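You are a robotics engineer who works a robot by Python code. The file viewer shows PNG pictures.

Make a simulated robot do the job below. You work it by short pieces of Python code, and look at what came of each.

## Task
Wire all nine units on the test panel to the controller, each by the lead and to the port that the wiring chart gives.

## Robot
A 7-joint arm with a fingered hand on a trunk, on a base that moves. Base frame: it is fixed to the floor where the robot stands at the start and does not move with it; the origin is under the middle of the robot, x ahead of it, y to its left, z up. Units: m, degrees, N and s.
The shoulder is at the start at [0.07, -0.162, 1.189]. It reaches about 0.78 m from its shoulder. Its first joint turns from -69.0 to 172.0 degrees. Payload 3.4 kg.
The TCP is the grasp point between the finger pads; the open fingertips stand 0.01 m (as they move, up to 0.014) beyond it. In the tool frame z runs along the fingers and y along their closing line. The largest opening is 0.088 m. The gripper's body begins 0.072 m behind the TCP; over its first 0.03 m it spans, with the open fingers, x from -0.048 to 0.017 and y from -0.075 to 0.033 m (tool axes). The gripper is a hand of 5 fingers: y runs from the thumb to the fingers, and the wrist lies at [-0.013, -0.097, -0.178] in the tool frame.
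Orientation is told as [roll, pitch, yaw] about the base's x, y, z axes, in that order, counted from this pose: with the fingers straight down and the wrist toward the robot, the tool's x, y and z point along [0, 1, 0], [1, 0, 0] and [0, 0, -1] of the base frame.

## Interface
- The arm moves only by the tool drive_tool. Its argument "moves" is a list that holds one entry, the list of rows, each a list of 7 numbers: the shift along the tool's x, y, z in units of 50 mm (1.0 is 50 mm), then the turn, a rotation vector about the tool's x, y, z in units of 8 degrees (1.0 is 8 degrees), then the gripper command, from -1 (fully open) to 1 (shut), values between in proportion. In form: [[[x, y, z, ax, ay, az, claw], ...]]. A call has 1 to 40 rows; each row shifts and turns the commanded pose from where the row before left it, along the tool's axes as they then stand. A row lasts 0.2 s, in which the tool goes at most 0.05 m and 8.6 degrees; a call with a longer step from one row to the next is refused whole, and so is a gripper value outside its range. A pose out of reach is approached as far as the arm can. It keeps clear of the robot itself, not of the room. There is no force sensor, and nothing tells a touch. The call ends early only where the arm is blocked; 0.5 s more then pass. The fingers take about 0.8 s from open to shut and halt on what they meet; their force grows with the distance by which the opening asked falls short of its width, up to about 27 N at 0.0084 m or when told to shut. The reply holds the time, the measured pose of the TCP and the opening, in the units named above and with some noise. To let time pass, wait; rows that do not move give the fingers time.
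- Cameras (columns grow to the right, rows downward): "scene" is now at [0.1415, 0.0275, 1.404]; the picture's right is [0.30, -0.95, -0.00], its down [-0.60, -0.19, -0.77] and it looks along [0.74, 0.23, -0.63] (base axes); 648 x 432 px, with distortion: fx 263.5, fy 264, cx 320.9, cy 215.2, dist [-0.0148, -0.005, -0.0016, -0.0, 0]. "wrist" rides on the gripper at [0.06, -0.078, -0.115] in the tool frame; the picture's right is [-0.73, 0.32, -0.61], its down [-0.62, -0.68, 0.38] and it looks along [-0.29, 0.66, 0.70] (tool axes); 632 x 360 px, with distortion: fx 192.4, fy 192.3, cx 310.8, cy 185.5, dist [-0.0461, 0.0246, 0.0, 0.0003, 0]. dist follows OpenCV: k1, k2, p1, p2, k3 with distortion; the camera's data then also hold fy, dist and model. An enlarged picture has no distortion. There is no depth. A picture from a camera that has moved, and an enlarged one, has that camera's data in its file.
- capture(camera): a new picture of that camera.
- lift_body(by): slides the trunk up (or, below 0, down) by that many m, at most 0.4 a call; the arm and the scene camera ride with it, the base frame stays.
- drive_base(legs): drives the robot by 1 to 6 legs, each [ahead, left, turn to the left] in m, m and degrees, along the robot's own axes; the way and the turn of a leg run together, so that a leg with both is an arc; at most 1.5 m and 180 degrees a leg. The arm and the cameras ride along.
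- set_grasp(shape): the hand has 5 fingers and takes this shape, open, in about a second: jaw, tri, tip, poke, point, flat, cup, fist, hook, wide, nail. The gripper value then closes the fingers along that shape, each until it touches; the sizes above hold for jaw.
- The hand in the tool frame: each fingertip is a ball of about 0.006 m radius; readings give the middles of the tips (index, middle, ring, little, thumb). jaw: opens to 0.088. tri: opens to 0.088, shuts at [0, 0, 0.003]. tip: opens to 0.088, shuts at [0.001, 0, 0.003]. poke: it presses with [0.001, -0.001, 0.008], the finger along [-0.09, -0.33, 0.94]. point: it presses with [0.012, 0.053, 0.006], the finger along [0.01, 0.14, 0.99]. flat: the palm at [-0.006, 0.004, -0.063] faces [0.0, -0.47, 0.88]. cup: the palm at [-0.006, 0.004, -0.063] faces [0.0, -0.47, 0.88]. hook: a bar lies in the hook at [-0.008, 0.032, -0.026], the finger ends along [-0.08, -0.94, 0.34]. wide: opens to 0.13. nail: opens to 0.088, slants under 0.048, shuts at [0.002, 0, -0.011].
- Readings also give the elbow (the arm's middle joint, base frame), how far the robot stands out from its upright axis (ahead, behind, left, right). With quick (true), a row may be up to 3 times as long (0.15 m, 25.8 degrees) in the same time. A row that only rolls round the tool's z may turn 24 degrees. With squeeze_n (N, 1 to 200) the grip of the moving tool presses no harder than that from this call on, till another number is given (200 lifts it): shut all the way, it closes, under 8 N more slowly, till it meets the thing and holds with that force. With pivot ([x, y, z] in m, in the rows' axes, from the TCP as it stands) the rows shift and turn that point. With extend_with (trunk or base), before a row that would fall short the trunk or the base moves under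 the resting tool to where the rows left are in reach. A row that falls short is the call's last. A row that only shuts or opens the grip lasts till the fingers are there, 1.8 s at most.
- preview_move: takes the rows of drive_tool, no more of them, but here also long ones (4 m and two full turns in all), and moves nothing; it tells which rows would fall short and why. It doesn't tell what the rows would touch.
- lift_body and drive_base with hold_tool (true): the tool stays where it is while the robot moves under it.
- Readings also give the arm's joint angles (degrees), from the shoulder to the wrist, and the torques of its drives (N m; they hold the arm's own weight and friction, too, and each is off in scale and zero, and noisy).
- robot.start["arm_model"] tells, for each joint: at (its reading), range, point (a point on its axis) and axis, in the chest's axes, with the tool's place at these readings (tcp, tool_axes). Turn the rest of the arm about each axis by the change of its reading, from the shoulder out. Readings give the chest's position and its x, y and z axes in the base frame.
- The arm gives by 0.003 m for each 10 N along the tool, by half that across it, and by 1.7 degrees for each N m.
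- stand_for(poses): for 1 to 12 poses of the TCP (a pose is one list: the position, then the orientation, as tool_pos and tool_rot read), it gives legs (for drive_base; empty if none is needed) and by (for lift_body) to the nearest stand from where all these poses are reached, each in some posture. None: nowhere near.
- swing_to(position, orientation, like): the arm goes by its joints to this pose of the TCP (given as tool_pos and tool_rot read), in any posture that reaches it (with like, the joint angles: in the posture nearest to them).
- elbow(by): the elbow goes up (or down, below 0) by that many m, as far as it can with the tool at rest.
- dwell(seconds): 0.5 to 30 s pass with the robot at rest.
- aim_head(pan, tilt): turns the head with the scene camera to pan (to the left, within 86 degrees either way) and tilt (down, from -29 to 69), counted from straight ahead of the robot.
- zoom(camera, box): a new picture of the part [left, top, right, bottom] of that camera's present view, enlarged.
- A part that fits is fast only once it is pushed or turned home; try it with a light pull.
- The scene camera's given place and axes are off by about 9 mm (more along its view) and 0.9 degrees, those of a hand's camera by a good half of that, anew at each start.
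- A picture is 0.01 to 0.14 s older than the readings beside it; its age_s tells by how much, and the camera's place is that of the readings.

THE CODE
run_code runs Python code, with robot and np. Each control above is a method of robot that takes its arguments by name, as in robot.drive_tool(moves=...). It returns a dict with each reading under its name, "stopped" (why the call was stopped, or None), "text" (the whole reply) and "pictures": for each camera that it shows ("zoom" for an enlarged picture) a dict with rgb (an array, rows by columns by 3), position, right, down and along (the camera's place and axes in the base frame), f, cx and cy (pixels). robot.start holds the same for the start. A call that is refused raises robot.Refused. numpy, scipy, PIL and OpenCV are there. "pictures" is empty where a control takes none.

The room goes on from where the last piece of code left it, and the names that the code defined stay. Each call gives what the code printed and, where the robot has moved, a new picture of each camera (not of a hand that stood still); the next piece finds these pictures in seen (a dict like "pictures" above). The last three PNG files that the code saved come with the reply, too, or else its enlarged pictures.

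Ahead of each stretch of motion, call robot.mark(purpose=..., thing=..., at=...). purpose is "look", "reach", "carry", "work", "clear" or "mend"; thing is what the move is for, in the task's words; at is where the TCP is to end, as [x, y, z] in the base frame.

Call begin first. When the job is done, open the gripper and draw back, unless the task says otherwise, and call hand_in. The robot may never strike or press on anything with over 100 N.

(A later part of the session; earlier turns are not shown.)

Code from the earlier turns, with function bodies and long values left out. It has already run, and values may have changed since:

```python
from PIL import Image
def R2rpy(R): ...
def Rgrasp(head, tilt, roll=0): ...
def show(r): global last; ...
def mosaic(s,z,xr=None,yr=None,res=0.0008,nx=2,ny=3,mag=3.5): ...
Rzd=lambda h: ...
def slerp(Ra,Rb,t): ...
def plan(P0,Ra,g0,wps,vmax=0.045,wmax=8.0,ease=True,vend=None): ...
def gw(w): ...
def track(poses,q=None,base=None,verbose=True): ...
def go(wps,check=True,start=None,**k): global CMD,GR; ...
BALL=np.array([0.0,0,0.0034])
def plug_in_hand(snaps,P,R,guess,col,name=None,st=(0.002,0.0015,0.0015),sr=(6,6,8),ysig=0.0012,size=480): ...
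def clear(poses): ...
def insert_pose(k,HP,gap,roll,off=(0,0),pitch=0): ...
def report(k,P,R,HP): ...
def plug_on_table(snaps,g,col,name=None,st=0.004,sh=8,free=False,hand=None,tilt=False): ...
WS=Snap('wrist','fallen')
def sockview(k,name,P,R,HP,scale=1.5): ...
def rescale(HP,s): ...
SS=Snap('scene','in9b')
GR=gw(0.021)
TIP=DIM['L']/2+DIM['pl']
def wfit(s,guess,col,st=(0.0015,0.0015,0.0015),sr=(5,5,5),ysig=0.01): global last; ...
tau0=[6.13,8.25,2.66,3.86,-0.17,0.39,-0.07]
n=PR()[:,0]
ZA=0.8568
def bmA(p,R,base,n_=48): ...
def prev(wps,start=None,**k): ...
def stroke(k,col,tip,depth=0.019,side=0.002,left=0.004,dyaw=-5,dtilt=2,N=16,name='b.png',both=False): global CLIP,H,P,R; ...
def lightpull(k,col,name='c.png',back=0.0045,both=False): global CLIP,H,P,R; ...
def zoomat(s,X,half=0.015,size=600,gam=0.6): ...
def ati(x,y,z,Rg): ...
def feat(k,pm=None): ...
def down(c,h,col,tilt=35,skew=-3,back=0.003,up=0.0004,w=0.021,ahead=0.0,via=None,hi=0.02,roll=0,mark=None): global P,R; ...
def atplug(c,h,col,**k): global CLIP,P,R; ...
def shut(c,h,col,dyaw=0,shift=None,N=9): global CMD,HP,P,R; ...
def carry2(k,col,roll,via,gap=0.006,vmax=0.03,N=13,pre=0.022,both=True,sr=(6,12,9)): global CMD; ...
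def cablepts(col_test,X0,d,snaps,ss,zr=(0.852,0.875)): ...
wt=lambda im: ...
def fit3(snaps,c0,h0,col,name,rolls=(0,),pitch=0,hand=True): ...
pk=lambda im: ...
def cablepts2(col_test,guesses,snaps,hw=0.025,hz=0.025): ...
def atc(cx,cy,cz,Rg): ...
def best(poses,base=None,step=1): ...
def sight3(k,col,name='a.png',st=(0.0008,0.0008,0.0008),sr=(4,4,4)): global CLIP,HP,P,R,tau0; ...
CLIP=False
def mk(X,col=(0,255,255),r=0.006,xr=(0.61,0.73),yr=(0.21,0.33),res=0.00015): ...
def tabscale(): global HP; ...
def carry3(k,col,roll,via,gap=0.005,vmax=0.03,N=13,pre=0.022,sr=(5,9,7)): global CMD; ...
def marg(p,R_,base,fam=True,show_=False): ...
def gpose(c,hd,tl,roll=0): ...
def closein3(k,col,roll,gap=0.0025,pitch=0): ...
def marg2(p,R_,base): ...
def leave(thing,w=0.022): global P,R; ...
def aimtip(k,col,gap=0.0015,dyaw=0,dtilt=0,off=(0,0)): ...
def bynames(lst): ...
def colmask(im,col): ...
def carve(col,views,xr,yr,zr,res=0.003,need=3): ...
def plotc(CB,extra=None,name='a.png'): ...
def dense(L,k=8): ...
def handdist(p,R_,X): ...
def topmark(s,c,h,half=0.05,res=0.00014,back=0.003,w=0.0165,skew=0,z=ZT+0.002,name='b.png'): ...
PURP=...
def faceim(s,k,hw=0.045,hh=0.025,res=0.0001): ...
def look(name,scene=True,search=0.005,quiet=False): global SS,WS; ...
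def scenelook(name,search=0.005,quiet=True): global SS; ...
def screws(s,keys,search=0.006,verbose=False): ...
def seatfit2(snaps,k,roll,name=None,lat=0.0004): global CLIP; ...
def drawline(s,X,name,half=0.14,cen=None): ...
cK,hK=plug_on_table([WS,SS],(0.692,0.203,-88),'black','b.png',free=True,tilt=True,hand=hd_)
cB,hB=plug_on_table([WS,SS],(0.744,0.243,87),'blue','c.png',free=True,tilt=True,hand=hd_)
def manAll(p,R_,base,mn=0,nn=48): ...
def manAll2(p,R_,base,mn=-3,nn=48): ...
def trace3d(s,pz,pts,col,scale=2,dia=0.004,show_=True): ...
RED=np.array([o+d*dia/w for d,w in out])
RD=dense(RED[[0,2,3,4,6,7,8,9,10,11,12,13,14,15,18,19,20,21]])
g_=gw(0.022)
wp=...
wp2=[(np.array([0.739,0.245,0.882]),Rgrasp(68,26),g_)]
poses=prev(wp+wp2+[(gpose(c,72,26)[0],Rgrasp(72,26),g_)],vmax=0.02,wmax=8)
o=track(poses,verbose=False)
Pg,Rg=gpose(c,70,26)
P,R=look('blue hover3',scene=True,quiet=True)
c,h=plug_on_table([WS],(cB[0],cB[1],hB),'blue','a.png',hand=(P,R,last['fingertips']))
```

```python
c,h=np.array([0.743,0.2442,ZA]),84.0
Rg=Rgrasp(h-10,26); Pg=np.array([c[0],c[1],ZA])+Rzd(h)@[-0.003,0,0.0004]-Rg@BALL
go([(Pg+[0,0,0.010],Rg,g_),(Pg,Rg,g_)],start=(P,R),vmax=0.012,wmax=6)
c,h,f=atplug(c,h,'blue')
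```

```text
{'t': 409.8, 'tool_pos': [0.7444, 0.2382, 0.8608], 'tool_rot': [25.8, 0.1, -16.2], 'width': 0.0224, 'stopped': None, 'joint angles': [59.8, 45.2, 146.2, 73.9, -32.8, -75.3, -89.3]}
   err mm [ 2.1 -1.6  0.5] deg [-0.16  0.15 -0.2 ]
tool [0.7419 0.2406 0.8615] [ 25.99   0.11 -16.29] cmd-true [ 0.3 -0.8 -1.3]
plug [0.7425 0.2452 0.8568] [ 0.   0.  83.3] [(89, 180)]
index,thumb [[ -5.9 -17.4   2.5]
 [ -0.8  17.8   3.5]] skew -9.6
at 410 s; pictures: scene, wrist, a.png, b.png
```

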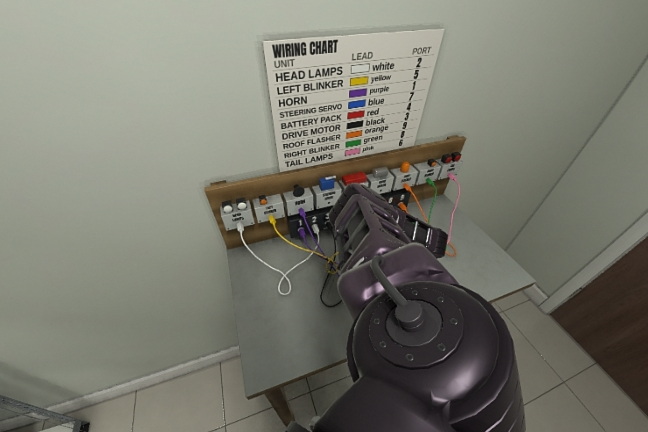

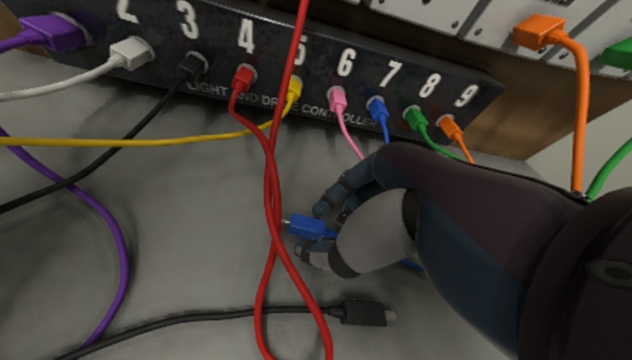

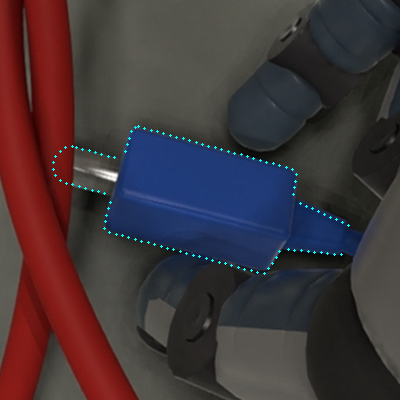

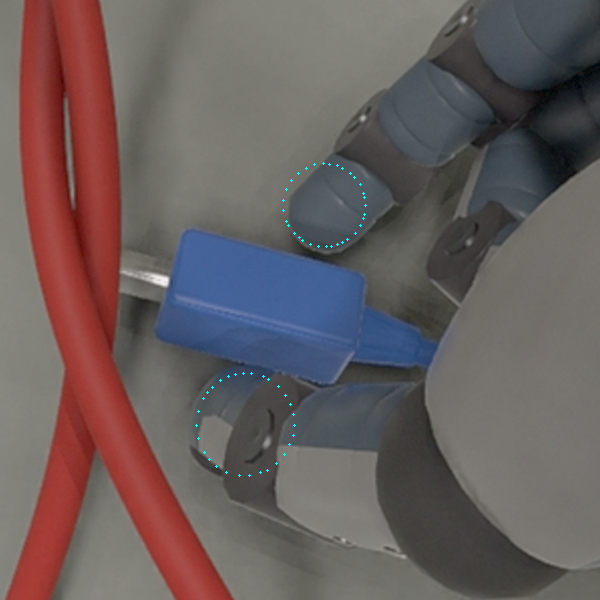

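```python
Rn=Rgrasp(h-6,31); Pn=np.array([c[0],c[1],ZA])+Rzd(h)@[-0.003,0,0.0006]-Rn@BALL
rows,_=plan(P,R,GR,[(Pn,Rn,GR)],vmax=0.01,wmax=7.5,ease=False); print(robot.preview_move(moves=[rows])['text'][:120])
r=robot.drive_tool(moves=[rows+[[0,0,0,0,0,0,1]]],squeeze_n=9); GR=1; CMD=(Pn,Rn); show(r); print(r['fingertips'][0],r['fingertips'][4])
P,R=look('blue shut',scene=False,quiet=True)
HP=plug_in_hand([WS],P,R,(R.T@(np.array([c[0],c[1],ZA])-P),R.T@Rzd(h)),'blue','a.png'); print('plug at',P+R@HP[0]); tabscale()
r=robot.zoom(camera='wrist',box=[200,0,420,360]); pz=r['pictures']['zoom']
Image.fromarray(pz['rgb']).resize((pz['rgb'].shape[1]*2,pz['rgb'].shape[0]*2),Image.BICUBIC).save('b.png')
```

```text
every row is in reach
fingertips at the last pose, as now bent (base frame): [[0.76, 0.237, 0.856], [0.734, 0.214, 0.889
{'t': 410.6, 'tool_pos': [0.7444, 0.2374, 0.86], 'tool_rot': [30.6, -0.2, -12.6], 'width': 0.0072, 'stopped': None, 'joint angles': [51.6, 45.5, 146.6, 66.2, -30.4, -81.0, -83.8]}
[0.0008, 0.0109, 0.0033] [0.0006, -0.0116, 0.0025]
tool [0.7423 0.24   0.8618] [ 30.81  -0.23 -12.68] cmd-true [-0.6  0.4 -1.5]
in hand c [ 2.6 -0.1  6.2] tip [21.8 -2.1 17.9] roll,pitch,yaw vs nominal [-5.6 -3.6  5.1] [(92, 179)] | index,thumb in plug [ -4.  -10.7   0.5] [-2.6 11.6  3.2]
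plug at [0.7434 0.2453 0.8578]
scale 1.0078726177033155 [2.1 0.5 7.1]
at 411 s; pictures: scene, wrist, a.png, b.png
```

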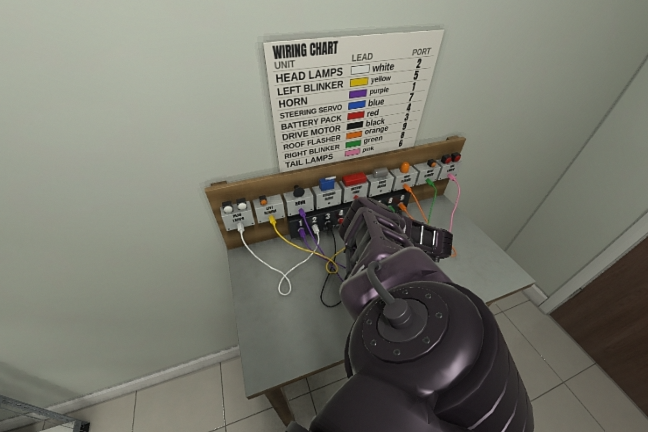

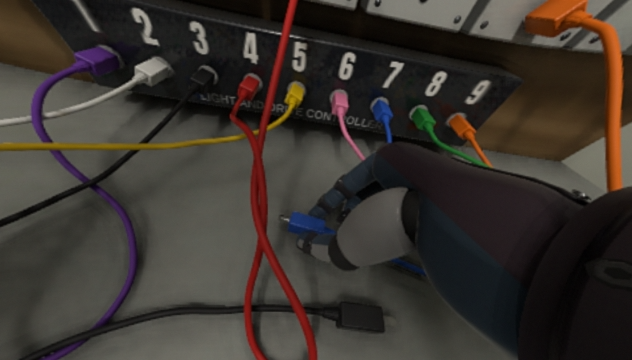

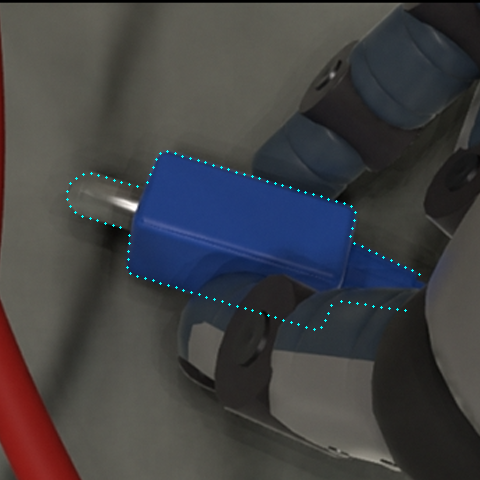

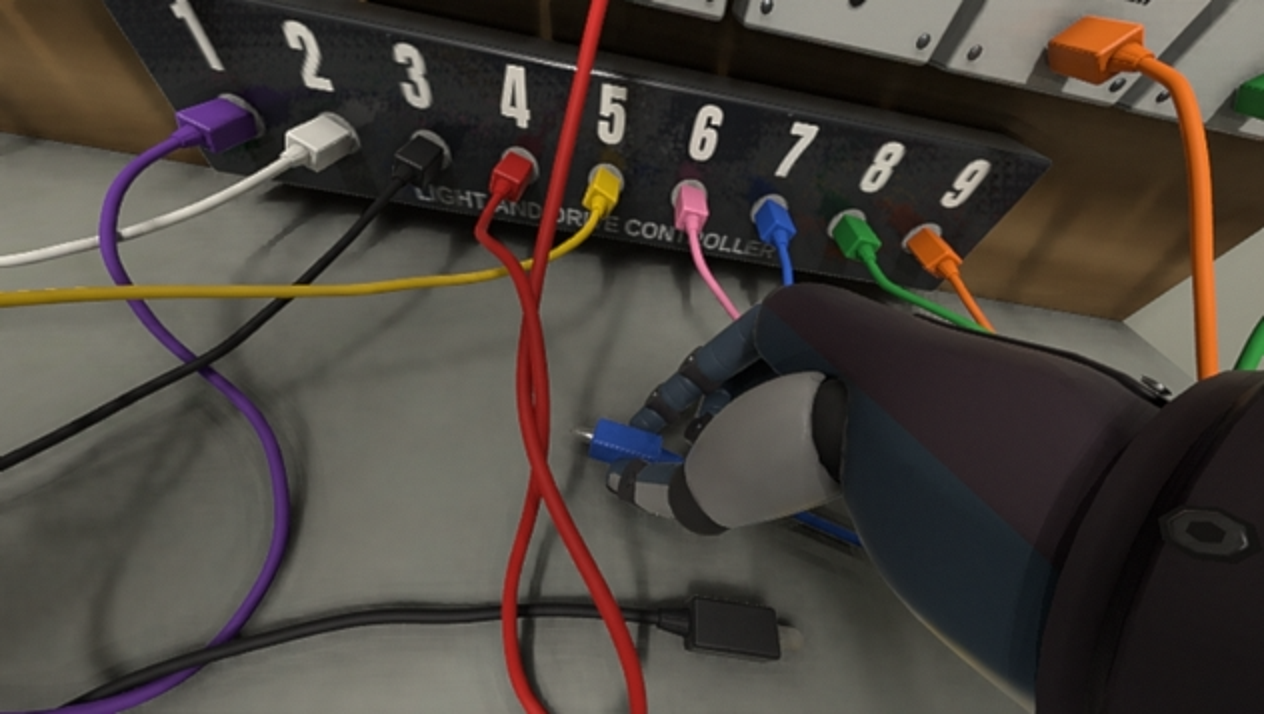

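```python
RD2=dense(np.array([[0.84,0.274,0.985],[0.80,0.274,0.977],[0.776,0.274,0.958],[0.755,0.272,0.935],[0.72,0.268,0.91],[0.695,0.25,0.905],[0.675,0.24,0.88],[0.67,0.255,0.86],[0.69,0.275,0.875],[0.72,0.272,0.90],[0.755,0.285,0.92],[0.79,0.31,0.905],[0.83,0.32,0.903]]))
via=[(np.array([0.738,0.222,0.888]),Rgrasp(72,31,0),1),(np.array([0.738,0.215,0.95]),Rgrasp(58,31,6),1),(np.array([0.752,0.275,1.003]),Rgrasp(36,31,20),1),(np.array([0.785,0.342,1.003]),Rgrasp(14,31,32),1)]
Pi,Ri=insert_pose('u4',HP,0.006,36); print(np.round(R2rpy(Ri),1))
poses=prev(via+[(Pi-0.018*n+[0,0,0.003],slerp(via[-1][1],Ri,0.9),1),(Pi,Ri,1),(Pi+0.018*n,Ri,1)],vmax=0.025,wmax=7.5); clear(poses); o=track(poses,verbose=False); print([round(x[0]) if x else None for x in o],np.round(o[-1][1])); print([handdist(p,R_,RD2)[0] for p,R_ in poses]); print([handdist(p,R_,PURP)[0] for p,R_ in poses])
print([round(np.linalg.norm(RD2-(p+R_@(HP[0]+HP[1][:,0]*TIP)),axis=1).min()*1e3) for p,R_ in poses])
```

```text
[ 27.7  35.8 -92.6]
16 every row is in reach

clear of panel 20.5 mm (part 0, row 15), of table 17.0 mm
[-1, 0, 3, 9, 17, 21, 24, 24, 23, 22, 22, 23, 25, 27, 29, 30] [ 90.  17. 117.  89. -67. -51.  30.]
[15, 24, 25, 38, 46, 47, 38, 29, 23, 27, 37, 42, 43, 41, 39, 38]
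[118, 128, 136, 147, 156, 160, 157, 145, 129, 109, 92, 79, 68, 63, 62, 62]
[44, 37, 30, 31, 35, 32, 33, 38, 45, 59, 74, 83, 88, 89, 92, 96]
at 411 s; pictures: scene, wrist
```

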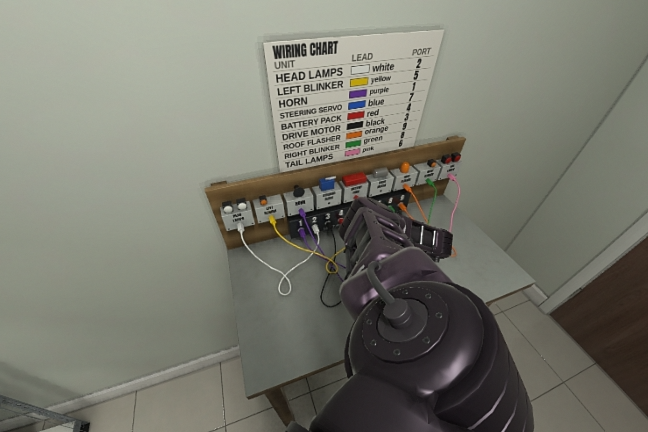

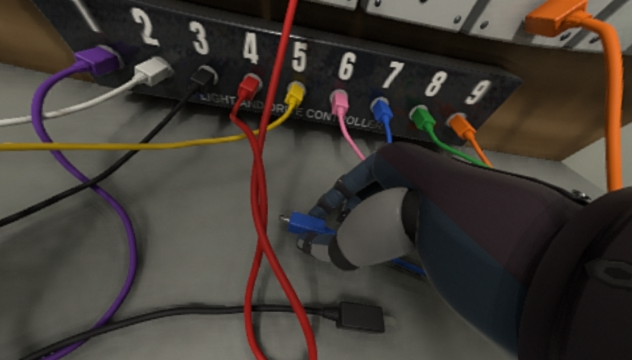

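```python
robot.mark(purpose='carry',thing='blue lead to STEERING SERVO',at=list(map(float,Pi)))
st=(P+[0,0,-0.0012],R)
go(via[:2]+[(np.array([0.745,0.26,0.997]),Rgrasp(42,31,16),1),(np.array([0.765,0.305,1.004]),Rgrasp(27,31,26),1)],start=st,vmax=0.025,wmax=7.5,squeeze_n=13)
P,R=look('blue mid',scene=True,quiet=True)
HP=plug_in_hand([WS],P,R,HP,'blue','a.png',(0.0015,0.001,0.0015),(6,10,10))
Image.fromarray(WS.pic()['rgb']).resize((1264,720),Image.BICUBIC).save('b.png')
Image.fromarray(zoomat(SS,np.array([0.78,0.13,0.92]),0.17,800)).save('c.png')
```

```text
{'t': 413.2, 'tool_pos': [0.7663, 0.3051, 1.0016], 'tool_rot': [30.9, 26.3, -63.0], 'width': 0.0068, 'stopped': None, 'joint angles': [105.1, 32.4, 123.3, 105.5, -56.7, -53.1, -37.4]}
   err mm [ 1.3  0.1 -2.4] deg [0.23 0.22 0.04]
tool [0.7654 0.3046 1.0022] [ 30.89  26.25 -62.82] cmd-true [-0.4  0.4  1.8]
in hand c [ 2.3 -0.7  5.5] tip [21.7 -3.  17. ] roll,pitch,yaw vs nominal [-6.2 -4.3  5.9] [(98, 178)] | index,thumb in plug [ -2.4 -10.   -0.7] [-3.  10.2  2.4]
at 414 s; pictures: scene, wrist, a.png, b.png, c.png
```

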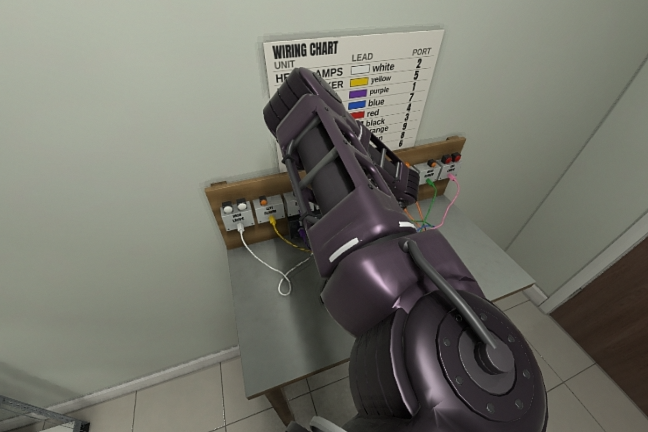

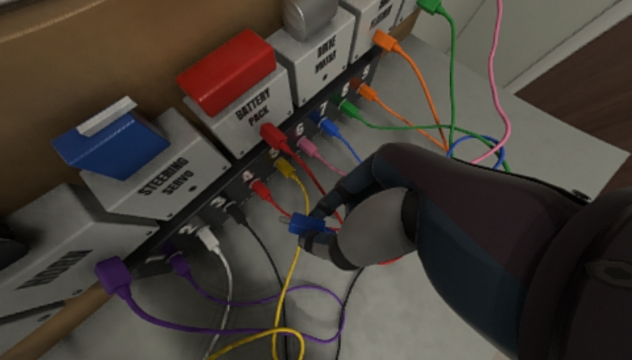

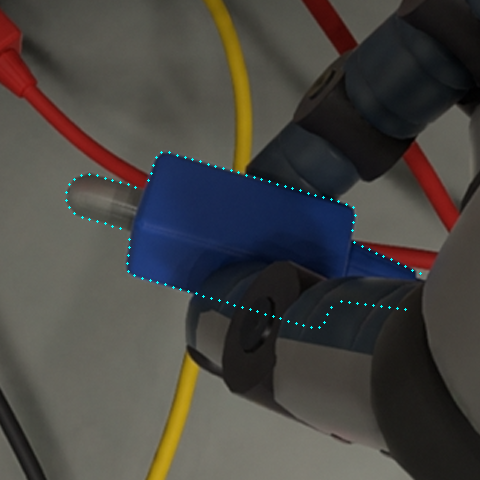

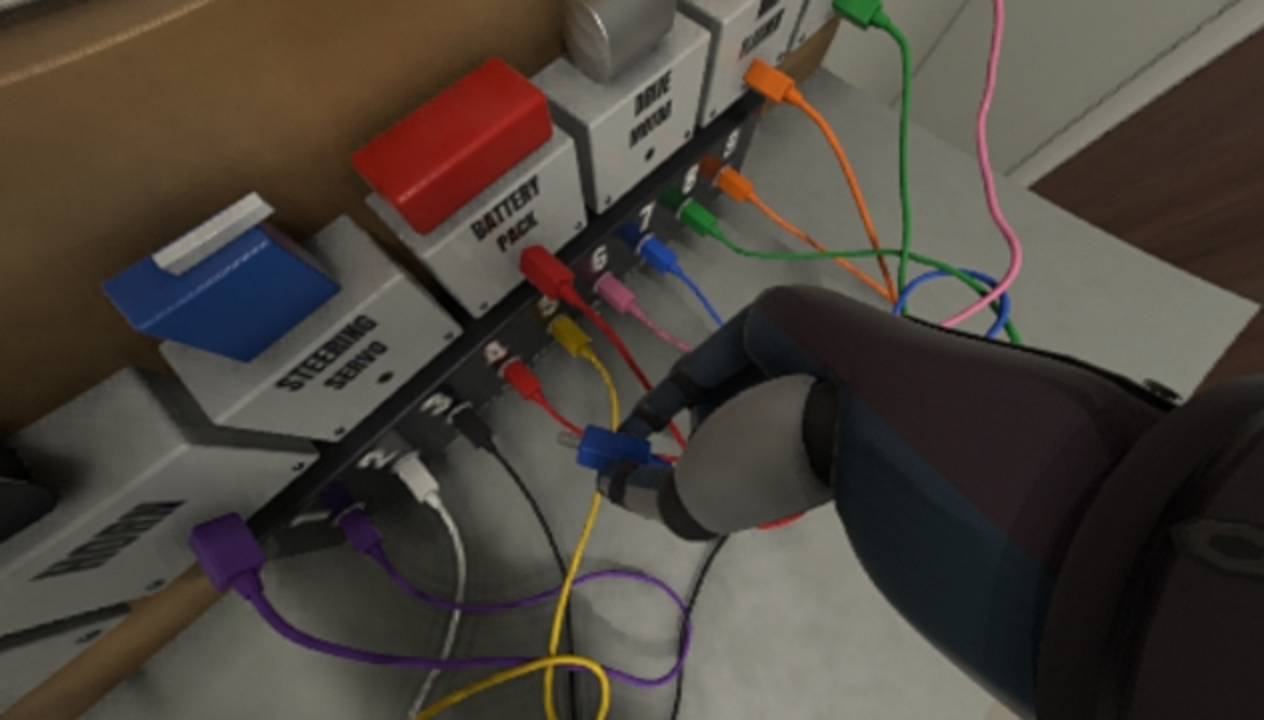

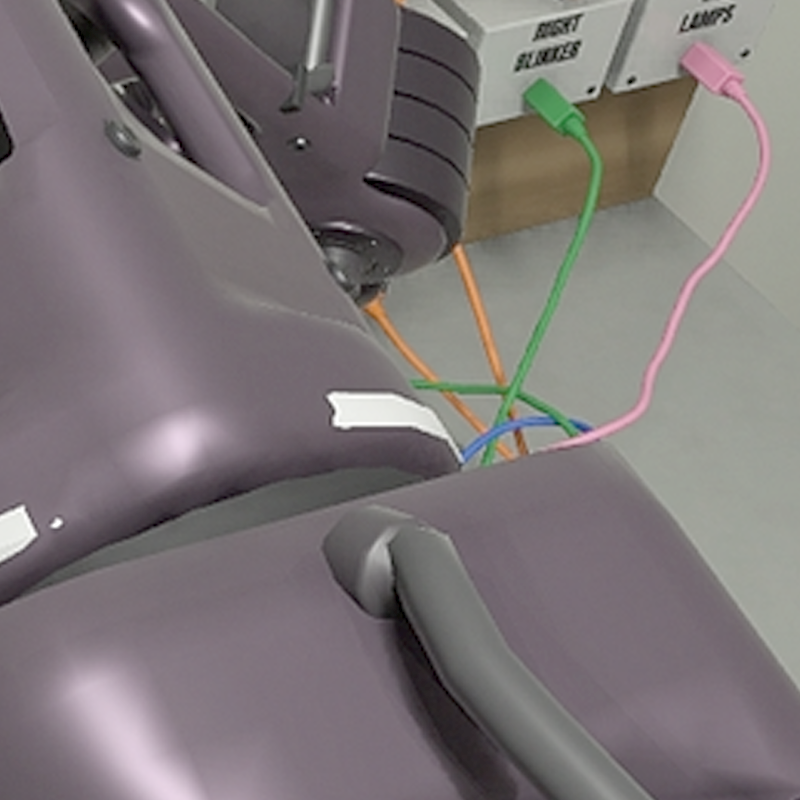

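```python
Pi,Ri=insert_pose('u4',HP,0.006,36); print(np.round(R2rpy(Ri),1))
wp=[(np.array([0.79,0.343,1.0]),slerp(R,Ri,0.6),1),(Pi-0.014*n+[0,0,0.002],slerp(R,Ri,0.95),1),(Pi,Ri,1)]
poses=prev(wp+[(Pi+0.018*n,Ri,1)],vmax=0.02,wmax=7); clear(poses)
go(wp,start=(P,R),vmax=0.02,wmax=7)
def sight4(k,col,name='a.png',st=(0.0012,0.001,0.001),sr=(5,8,8)):
    global P,R,HP,CLIP,tau0,CMD
    print(last['fingertips'][0],last['fingertips'][4]); tau0=last['joint torques']
    P,R=look(col+' pre '+k,scene=True); CLIP=False
    HP=plug_in_hand([WS],P,R,HP,col,name,st,sr); CMD=(P.copy(),R.copy()); return report(k,P,R,HP)
tip=sight4('u4','blue'); sockview('u4','b.png',P,R,HP)
Image.fromarray(zoomat(SS,feat('u4')-0.015*n,0.04,600)).save('c.png')
```

```text
[ 26.4  35.8 -93.6]
8 every row is in reach

clear of panel 19.8 mm (part 0, row 7), of table 120.4 mm
{'t': 415.4, 'tool_pos': [0.83, 0.3606, 0.9881], 'tool_rot': [26.5, 35.6, -93.5], 'width': 0.0054, 'stopped': None, 'joint angles': [108.8, 28.3, 134.2, 93.6, -76.8, -28.4, 15.2]}
   err mm [ 0.9  2.1 -0.1] deg [-0.18 -0.08  0.03]
[0.0013, 0.0095, 0.0045] [0.0009, -0.011, 0.0023]
loc wrist 1 rms mrad 0.00 dpos [ 0.4  0.3 -0.2] drot [ 0.02 -0.01  0.02]
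loc scene 11 rms mrad 0.11 dpos [-0.1  0.1  0.1] drot [-0.03 -0.01 -0.  ]
tool [0.8298 0.3577 0.989 ] [ 26.48  35.65 -93.52] cmd-true [-0.7  0.7 -0.8]
in hand c [ 2.  -0.1  6.6] tip [20.8 -2.2 19.2] roll,pitch,yaw vs nominal [-2.6 -1.2  5.1] [(88, 180)] | index,thumb in plug [-2.7 -9.5  0.9] [-2.4 11.   3.4]
tip rel u4 (in,left,up) mm [-5.08 -0.09 -1.66] axis yaw 1.2, up -2.9 deg
at 416 s; pictures: scene, wrist, a.png, b.png, c.png
```

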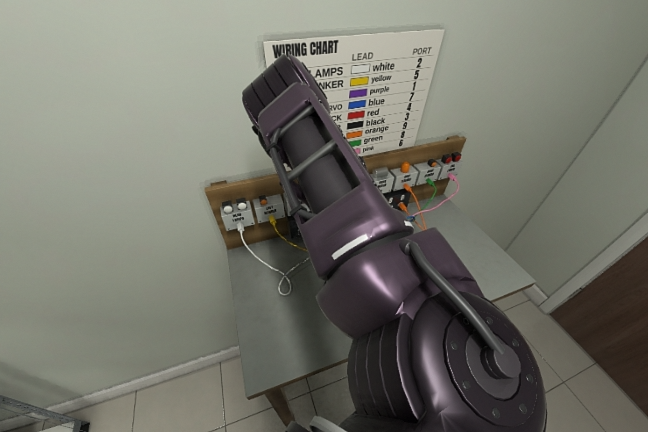

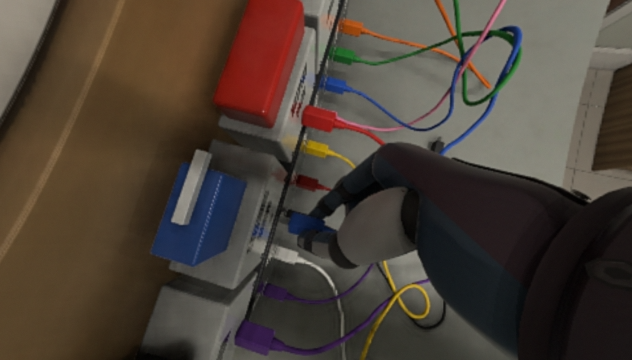

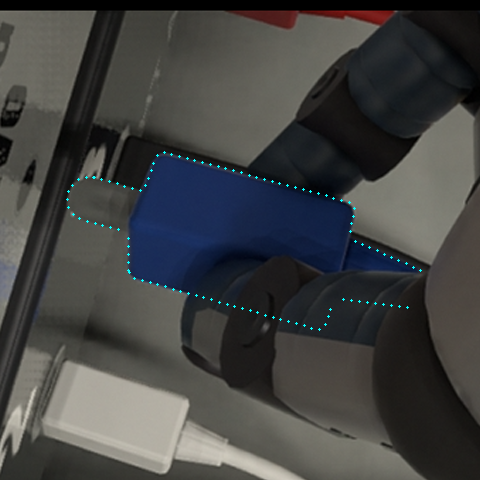

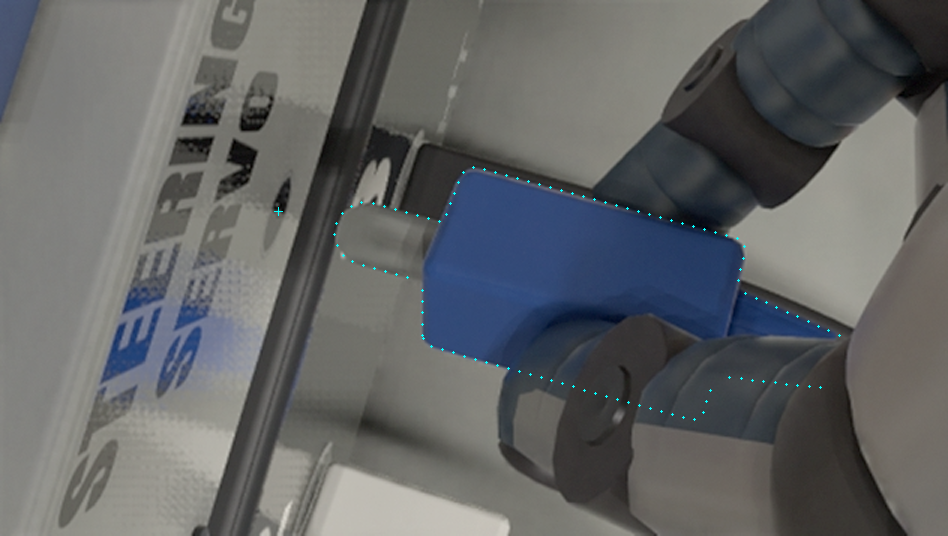

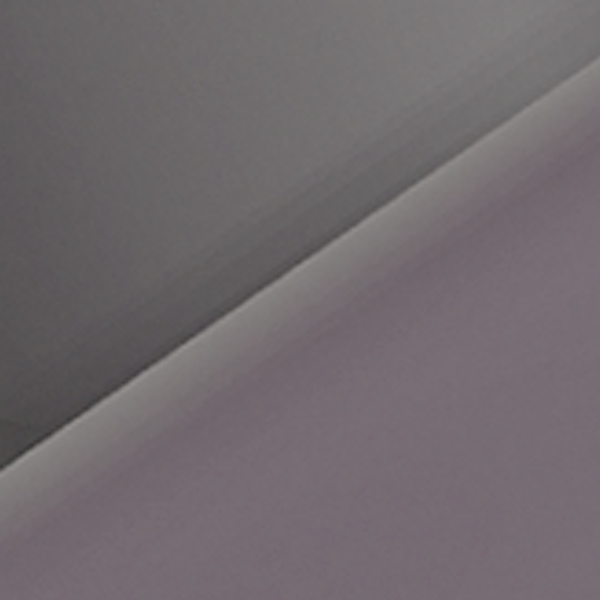

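```python
ts=[]
for i in range(4):
    P_,R_=look('blue pre u4 %d'%i,scene=False,quiet=True)
    g=plug_in_hand([WS],P_,R_,rescale(HP,0.99 if i%2 else 1.0),'blue',None,None,None); ts.append((report('u4',P_,R_,g),g,P_))
tip=np.mean([t[0] for t in ts]+[tip],0); print(tip)
```

```text
tool [0.83   0.3575 0.9887] [ 26.56  35.68 -93.5 ] cmd-true [-0.2  0.2  0.3]
in hand c [ 2.1 -0.2  6.5] tip [20.8 -2.2 19.1] roll,pitch,yaw vs nominal [-2.7 -1.1  5.1] [(90, 180)] | index,thumb in plug [-2.6 -9.6  0.8] [-2.4 10.9  3.4]
tip rel u4 (in,left,up) mm [-4.95 -0.36 -1.83] axis yaw 1.2, up -3.0 deg
tool [0.83   0.3575 0.9887] [ 26.56  35.68 -93.5 ] cmd-true [-0.2  0.2  0.3]
in hand c [ 2.1 -0.2  6.5] tip [20.8 -2.2 19.2] roll,pitch,yaw vs nominal [-2.7 -0.9  5. ] [(90, 180)] | index,thumb in plug [-2.6 -9.6  0.8] [-2.4 10.9  3.3]
tip rel u4 (in,left,up) mm [-4.92 -0.35 -1.87] axis yaw 1.2, up -3.2 deg
tool [0.83   0.3575 0.9887] [ 26.56  35.68 -93.5 ] cmd-true [-0.2  0.2  0.3]
in hand c [ 2.1 -0.2  6.5] tip [20.8 -2.2 19.1] roll,pitch,yaw vs nominal [-2.7 -1.1  5.1] [(90, 180)] | index,thumb in plug [-2.6 -9.6  0.8] [-2.4 10.9  3.4]
tip rel u4 (in,left,up) mm [-4.95 -0.36 -1.84] axis yaw 1.2, up -3.0 deg
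tool [0.83   0.3575 0.9887] [ 26.56  35.68 -93.5 ] cmd-true [-0.2  0.2  0.3]
in hand c [ 2.1 -0.2  6.5] tip [20.8 -2.2 19.2] roll,pitch,yaw vs nominal [-2.7 -0.9  5. ] [(90, 180)] | index,thumb in plug [-2.6 -9.6  0.8] [-2.4 10.9  3.3]
tip rel u4 (in,left,up) mm [-4.92 -0.35 -1.88] axis yaw 1.2, up -3.2 deg
[-0.005  -0.0003 -0.0018]
at 416 s; pictures: 3118_zoom.png, 3119_zoom.png, 3120_zoom.png
```

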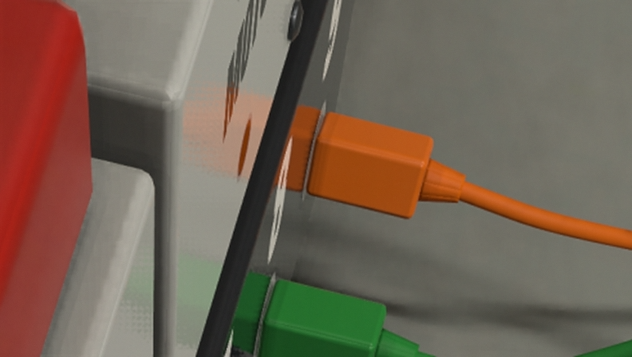

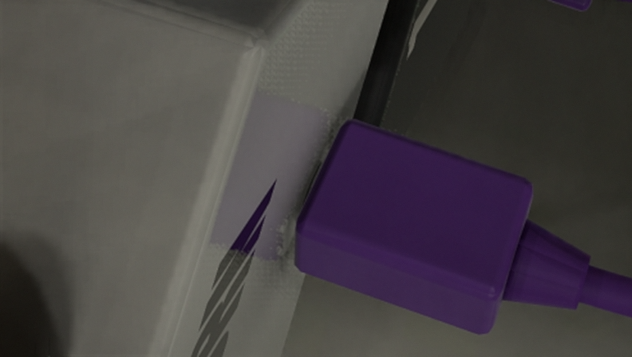

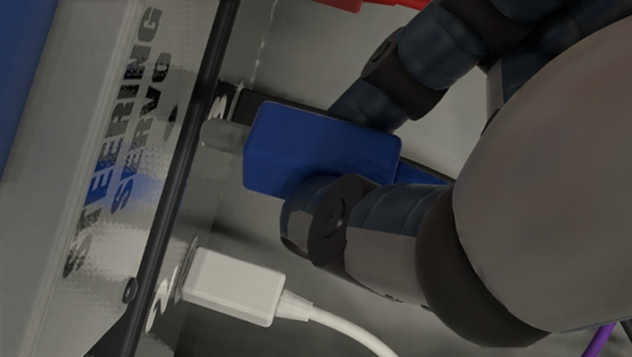

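```python
HP=ts[0][1]; P=ts[0][2]; CMD=(P.copy(),R.copy()); tip=np.array([-0.005,-0.0002,-0.0013])
tip,F=stroke('u4','blue',tip,depth=0.0195,side=0.003,left=0.0018,dyaw=-4,dtilt=3,both=False)
```

```text
clear of panel 21.4 mm (part 8, row 0), of table 122.2 mm
{'t': 418.3, 'tool_pos': [0.8477, 0.3616, 0.9895], 'tool_rot': [26.3, 35.4, -99.1], 'width': 0.0052, 'stopped': None, 'joint angles': [102.0, 23.2, 129.9, 88.3, -81.6, -32.7, 34.0]}
   err mm [-6.3 -2.6 -0.9] deg [-0.12  0.27 -0.48]
[0.0003, 0.0103, 0.0034] [-0.0033, -0.008, 0.0022] force [9.2 2.  4.8]
loc wrist 1 rms mrad 0.00 dpos [-0.3  0.5 -0.6] drot [ 0.04  0.02 -0.01]
tool [0.8483 0.3606 0.9898] [ 26.24  35.36 -98.97] cmd-true [5.7 3.6 0.6]
in hand c [-1.2  1.7  5. ] tip [17.3 -2.4 17.5] roll,pitch,yaw vs nominal [-4.1 -0.9 10.4] [(61, 143)] | index,thumb in plug [-1.2 -8.7  1.6] [-1.5 10.   1.8]
tip rel u4 (in,left,up) mm [ 9.86  0.08 -0.85] axis yaw 0.4, up -0.3 deg
tip rel u4 (in,left,up) mm [ 9.87 -0.   -0.05] axis yaw 0.4, up -0.3 deg
at 418 s; pictures: scene, wrist, b.png
```

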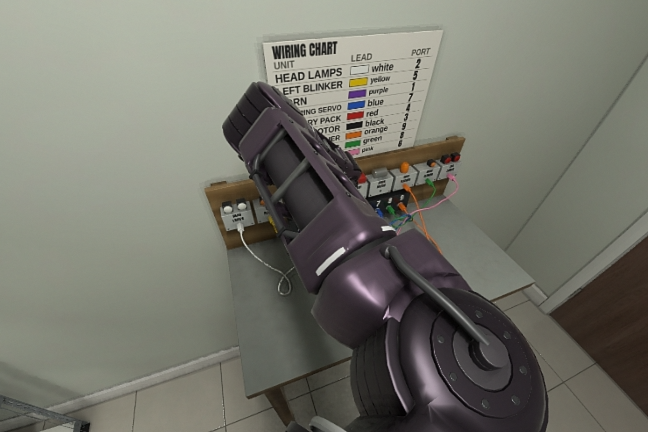

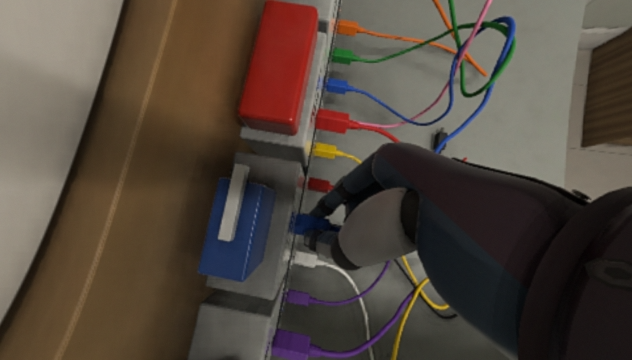

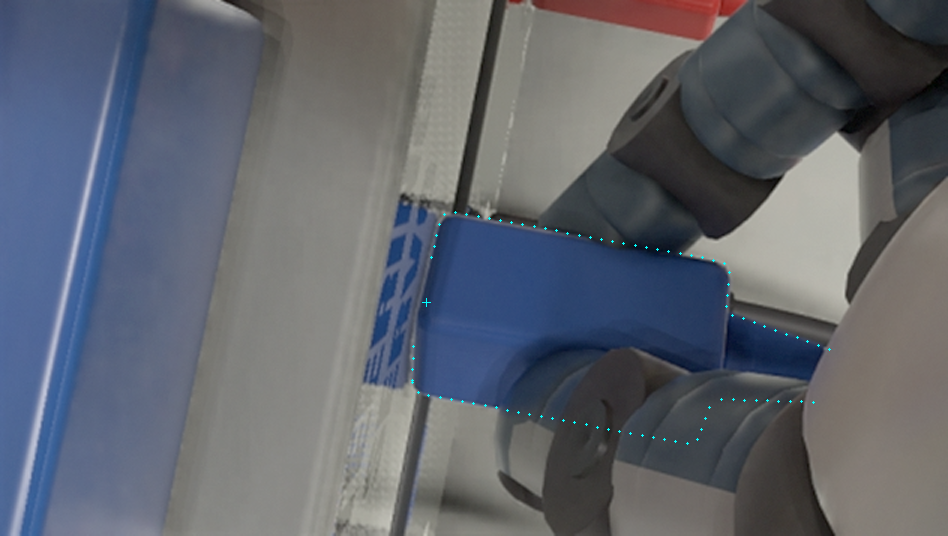

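```python
F=lightpull('u4','blue',back=0.0065,both=False)
```

```text
{'t': 419.6, 'tool_pos': [0.8448, 0.3609, 0.988], 'tool_rot': [26.9, 35.5, -98.5], 'width': 0.0052, 'stopped': None, 'joint angles': [102.7, 23.0, 130.0, 90.9, -77.6, -32.8, 29.1]}
   err mm [ 2.9  1.7 -1.8] deg [-0.09 -0.23 -0.23]
pull force [-5.9  0.8  3.2] [0.0012, 0.0085, 0.0041] [0.0006, -0.0106, 0.0017]
loc wrist 1 rms mrad 0.00 dpos [-0.4  0.4 -0.5] drot [ 0.03  0.02 -0.01]
tool [0.8446 0.3598 0.9878] [ 26.79  35.54 -98.43] cmd-true [-2.7 -0.7  2. ]
in hand c [2.  0.  6.4] tip [20.6 -3.4 18.9] roll,pitch,yaw vs nominal [-2.5 -1.2  8.7] [(63, 145)] | index,thumb in plug [-3.2 -8.1  1.1] [-2.2 11.   3.5]
tip rel u4 (in,left,up) mm [ 9.84 -0.51 -1.84] axis yaw -1.0, up -0.6 deg
tip rel u4 (in,left,up) mm [ 9.81 -0.68 -0.16] axis yaw -1.0, up -0.6 deg
at 420 s; pictures: scene, wrist, c.png
```

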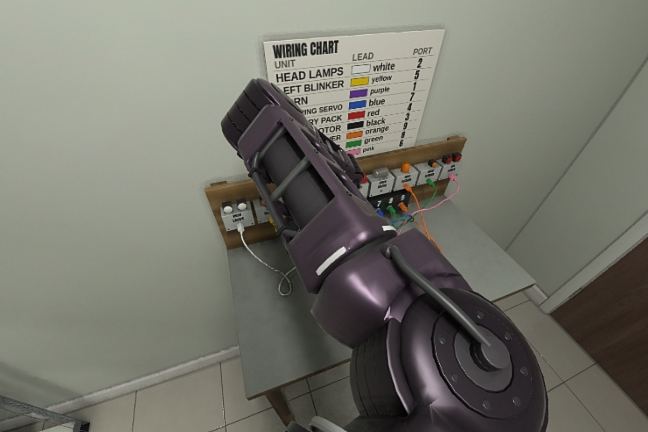

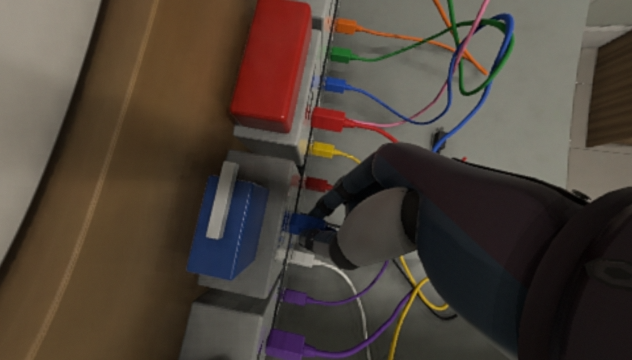

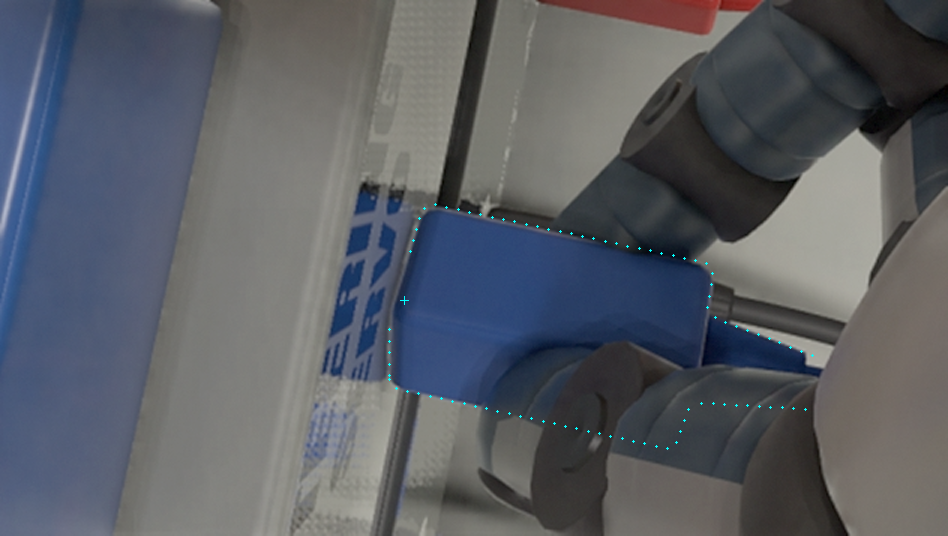

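```python
P1=P-0.03*R[:,2]-0.012*n+[0,0,0.008]
wp=[(P1,R,g_),(np.array([0.745,0.31,1.04]),Rgrasp(-8,30,22),g_),(np.array([0.645,0.205,1.0]),Rgrasp(-25,32,0),g_)]
poses=prev(wp,vmax=0.04,wmax=8); clear(poses); o=track(poses,verbose=False); print([round(x[0]) if x else None for x in o],np.round(o[-1][1]))
leave('blue plug in STEERING SERVO')
robot.mark(purpose='reach',thing='black lead (free plug)',at=[0.69,0.208,0.86])
go(wp,start=(P,R),vmax=0.04,wmax=8)
P,R=look('black1 above',scene=True,quiet=True)
Image.fromarray(WS.pic()['rgb']).resize((1264,720),Image.BICUBIC).save('a.png')
Image.fromarray(mosaic(SS,ZA,(0.55,0.88),(-0.02,0.5),res=0.0005)).save('b.png')
```

```text
9 every row is in reach

clear of panel 36.4 mm (part 8, row 0), of table 135.2 mm
[22, 28, 31, 24, 19, 17, 17, 18, 20] [ 76.   8. 119. 124. -36. -35.  10.]
{'t': 420.7, 'tool_pos': [0.8412, 0.3592, 0.9889], 'tool_rot': [26.7, 35.6, -98.5], 'width': 0.0215, 'stopped': None, 'joint angles': [102.7, 23.1, 130.0, 91.1, -77.6, -32.9, 29.0]}
{'t': 422.9, 'tool_pos': [0.6463, 0.2042, 1.0005], 'tool_rot': [31.8, -0.1, -114.7], 'width': 0.0215, 'stopped': None, 'joint angles': [80.2, 11.0, 121.5, 123.9, -31.6, -31.0, 1.4]}
   err mm [ 1.3 -0.8  0.5] deg [-0.01  0.22  0.3 ]
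tool [0.6463 0.2043 1.0008] [  31.79    0.02 -114.73] cmd-true [-1.3  0.7 -0.8]
at 423 s; pictures: scene, wrist, a.png, b.png
```

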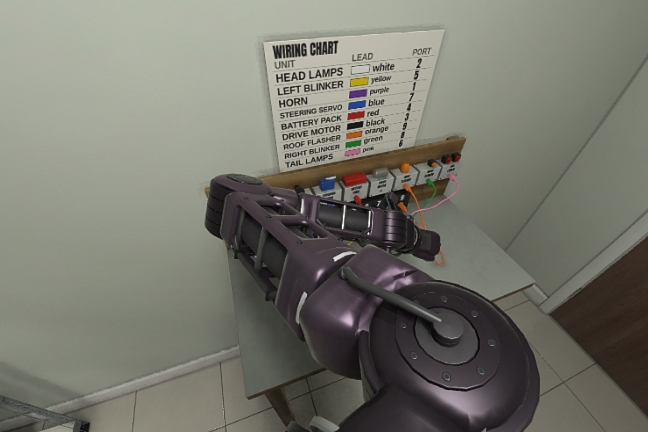

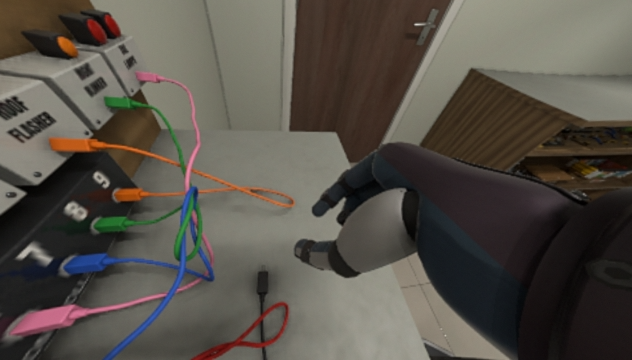

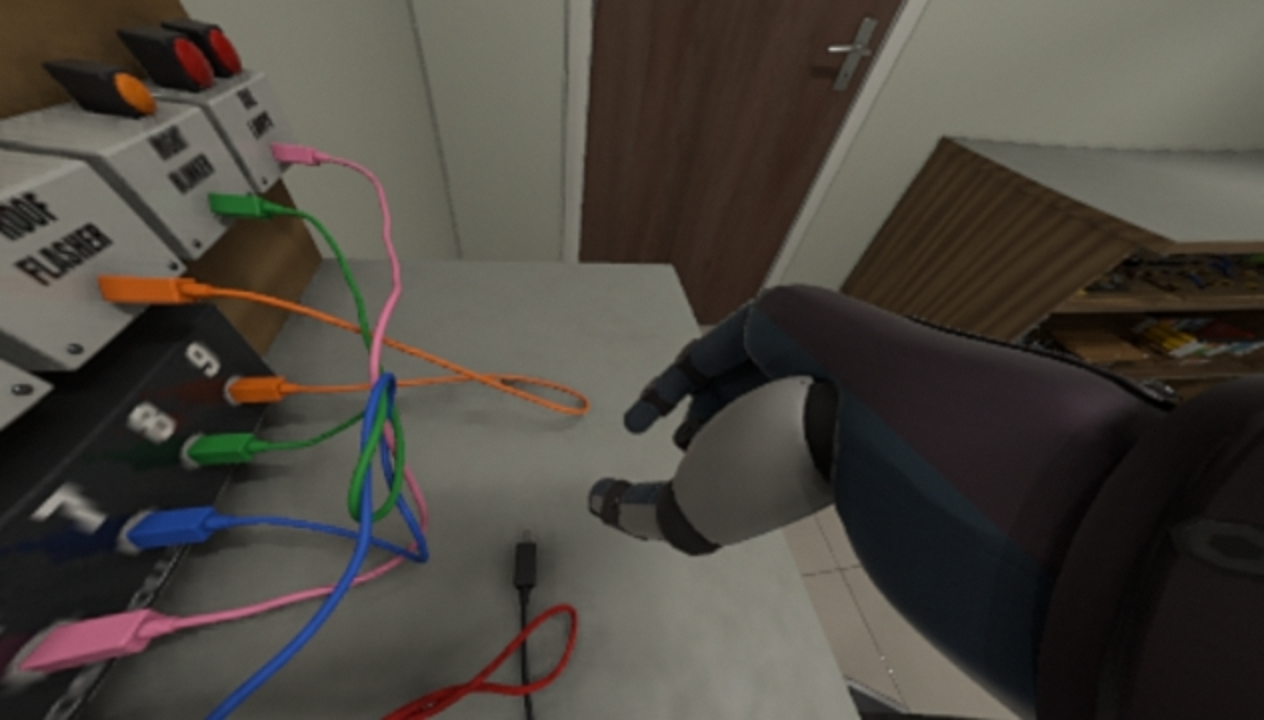

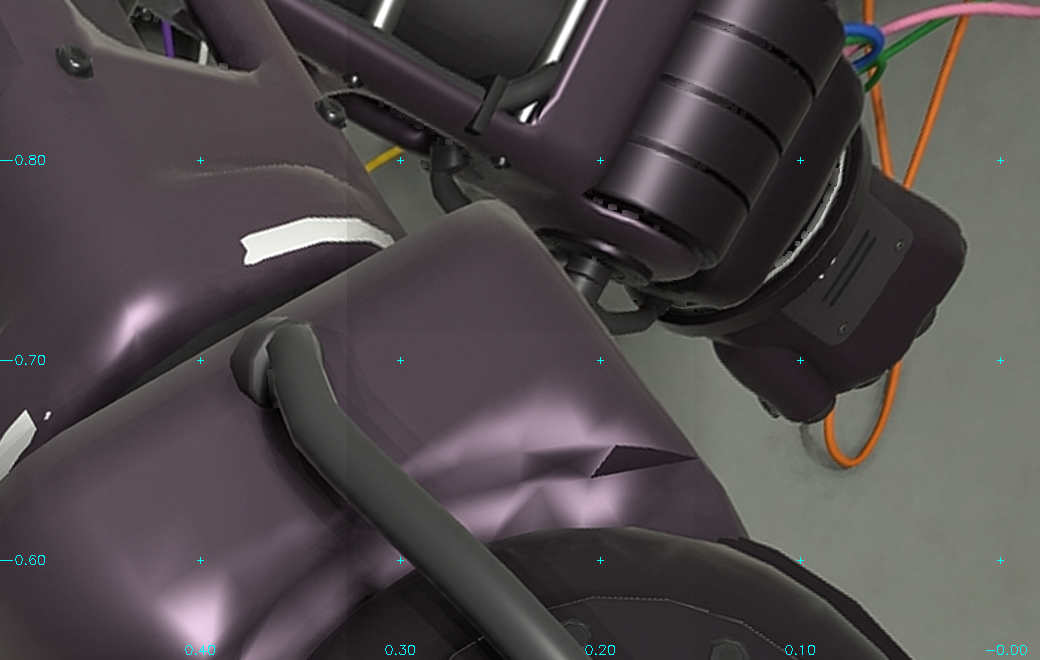

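```python
c,h=plug_on_table([WS],(cK[0],cK[1],hK),'black','b.png')
r=robot.zoom(camera='wrist',box=[0,40,420,360]); pz=r['pictures']['zoom']; print(pz['rgb'].shape)
Image.fromarray(pz['rgb']).resize((pz['rgb'].shape[1]*2,pz['rgb'].shape[0]*2),Image.BICUBIC).save('a.png')
VS3=bynames([('wrist','black1 above'),('wrist','blue home u4')])
CB3={col:carve(col,VS3,(0.6,0.84),(0.0,0.3),(0.85,1.06),res=0.003,need=2) for col in ('blue','green','pink','red')}
plotc(CB3,name='c.png')
```

```text
plug [0.6912 0.2051 0.8568] [  0.    0.  -89.2] [(120, 185)]
(357, 632, 3)
at 423 s; pictures: b.png, a.png, c.png
```

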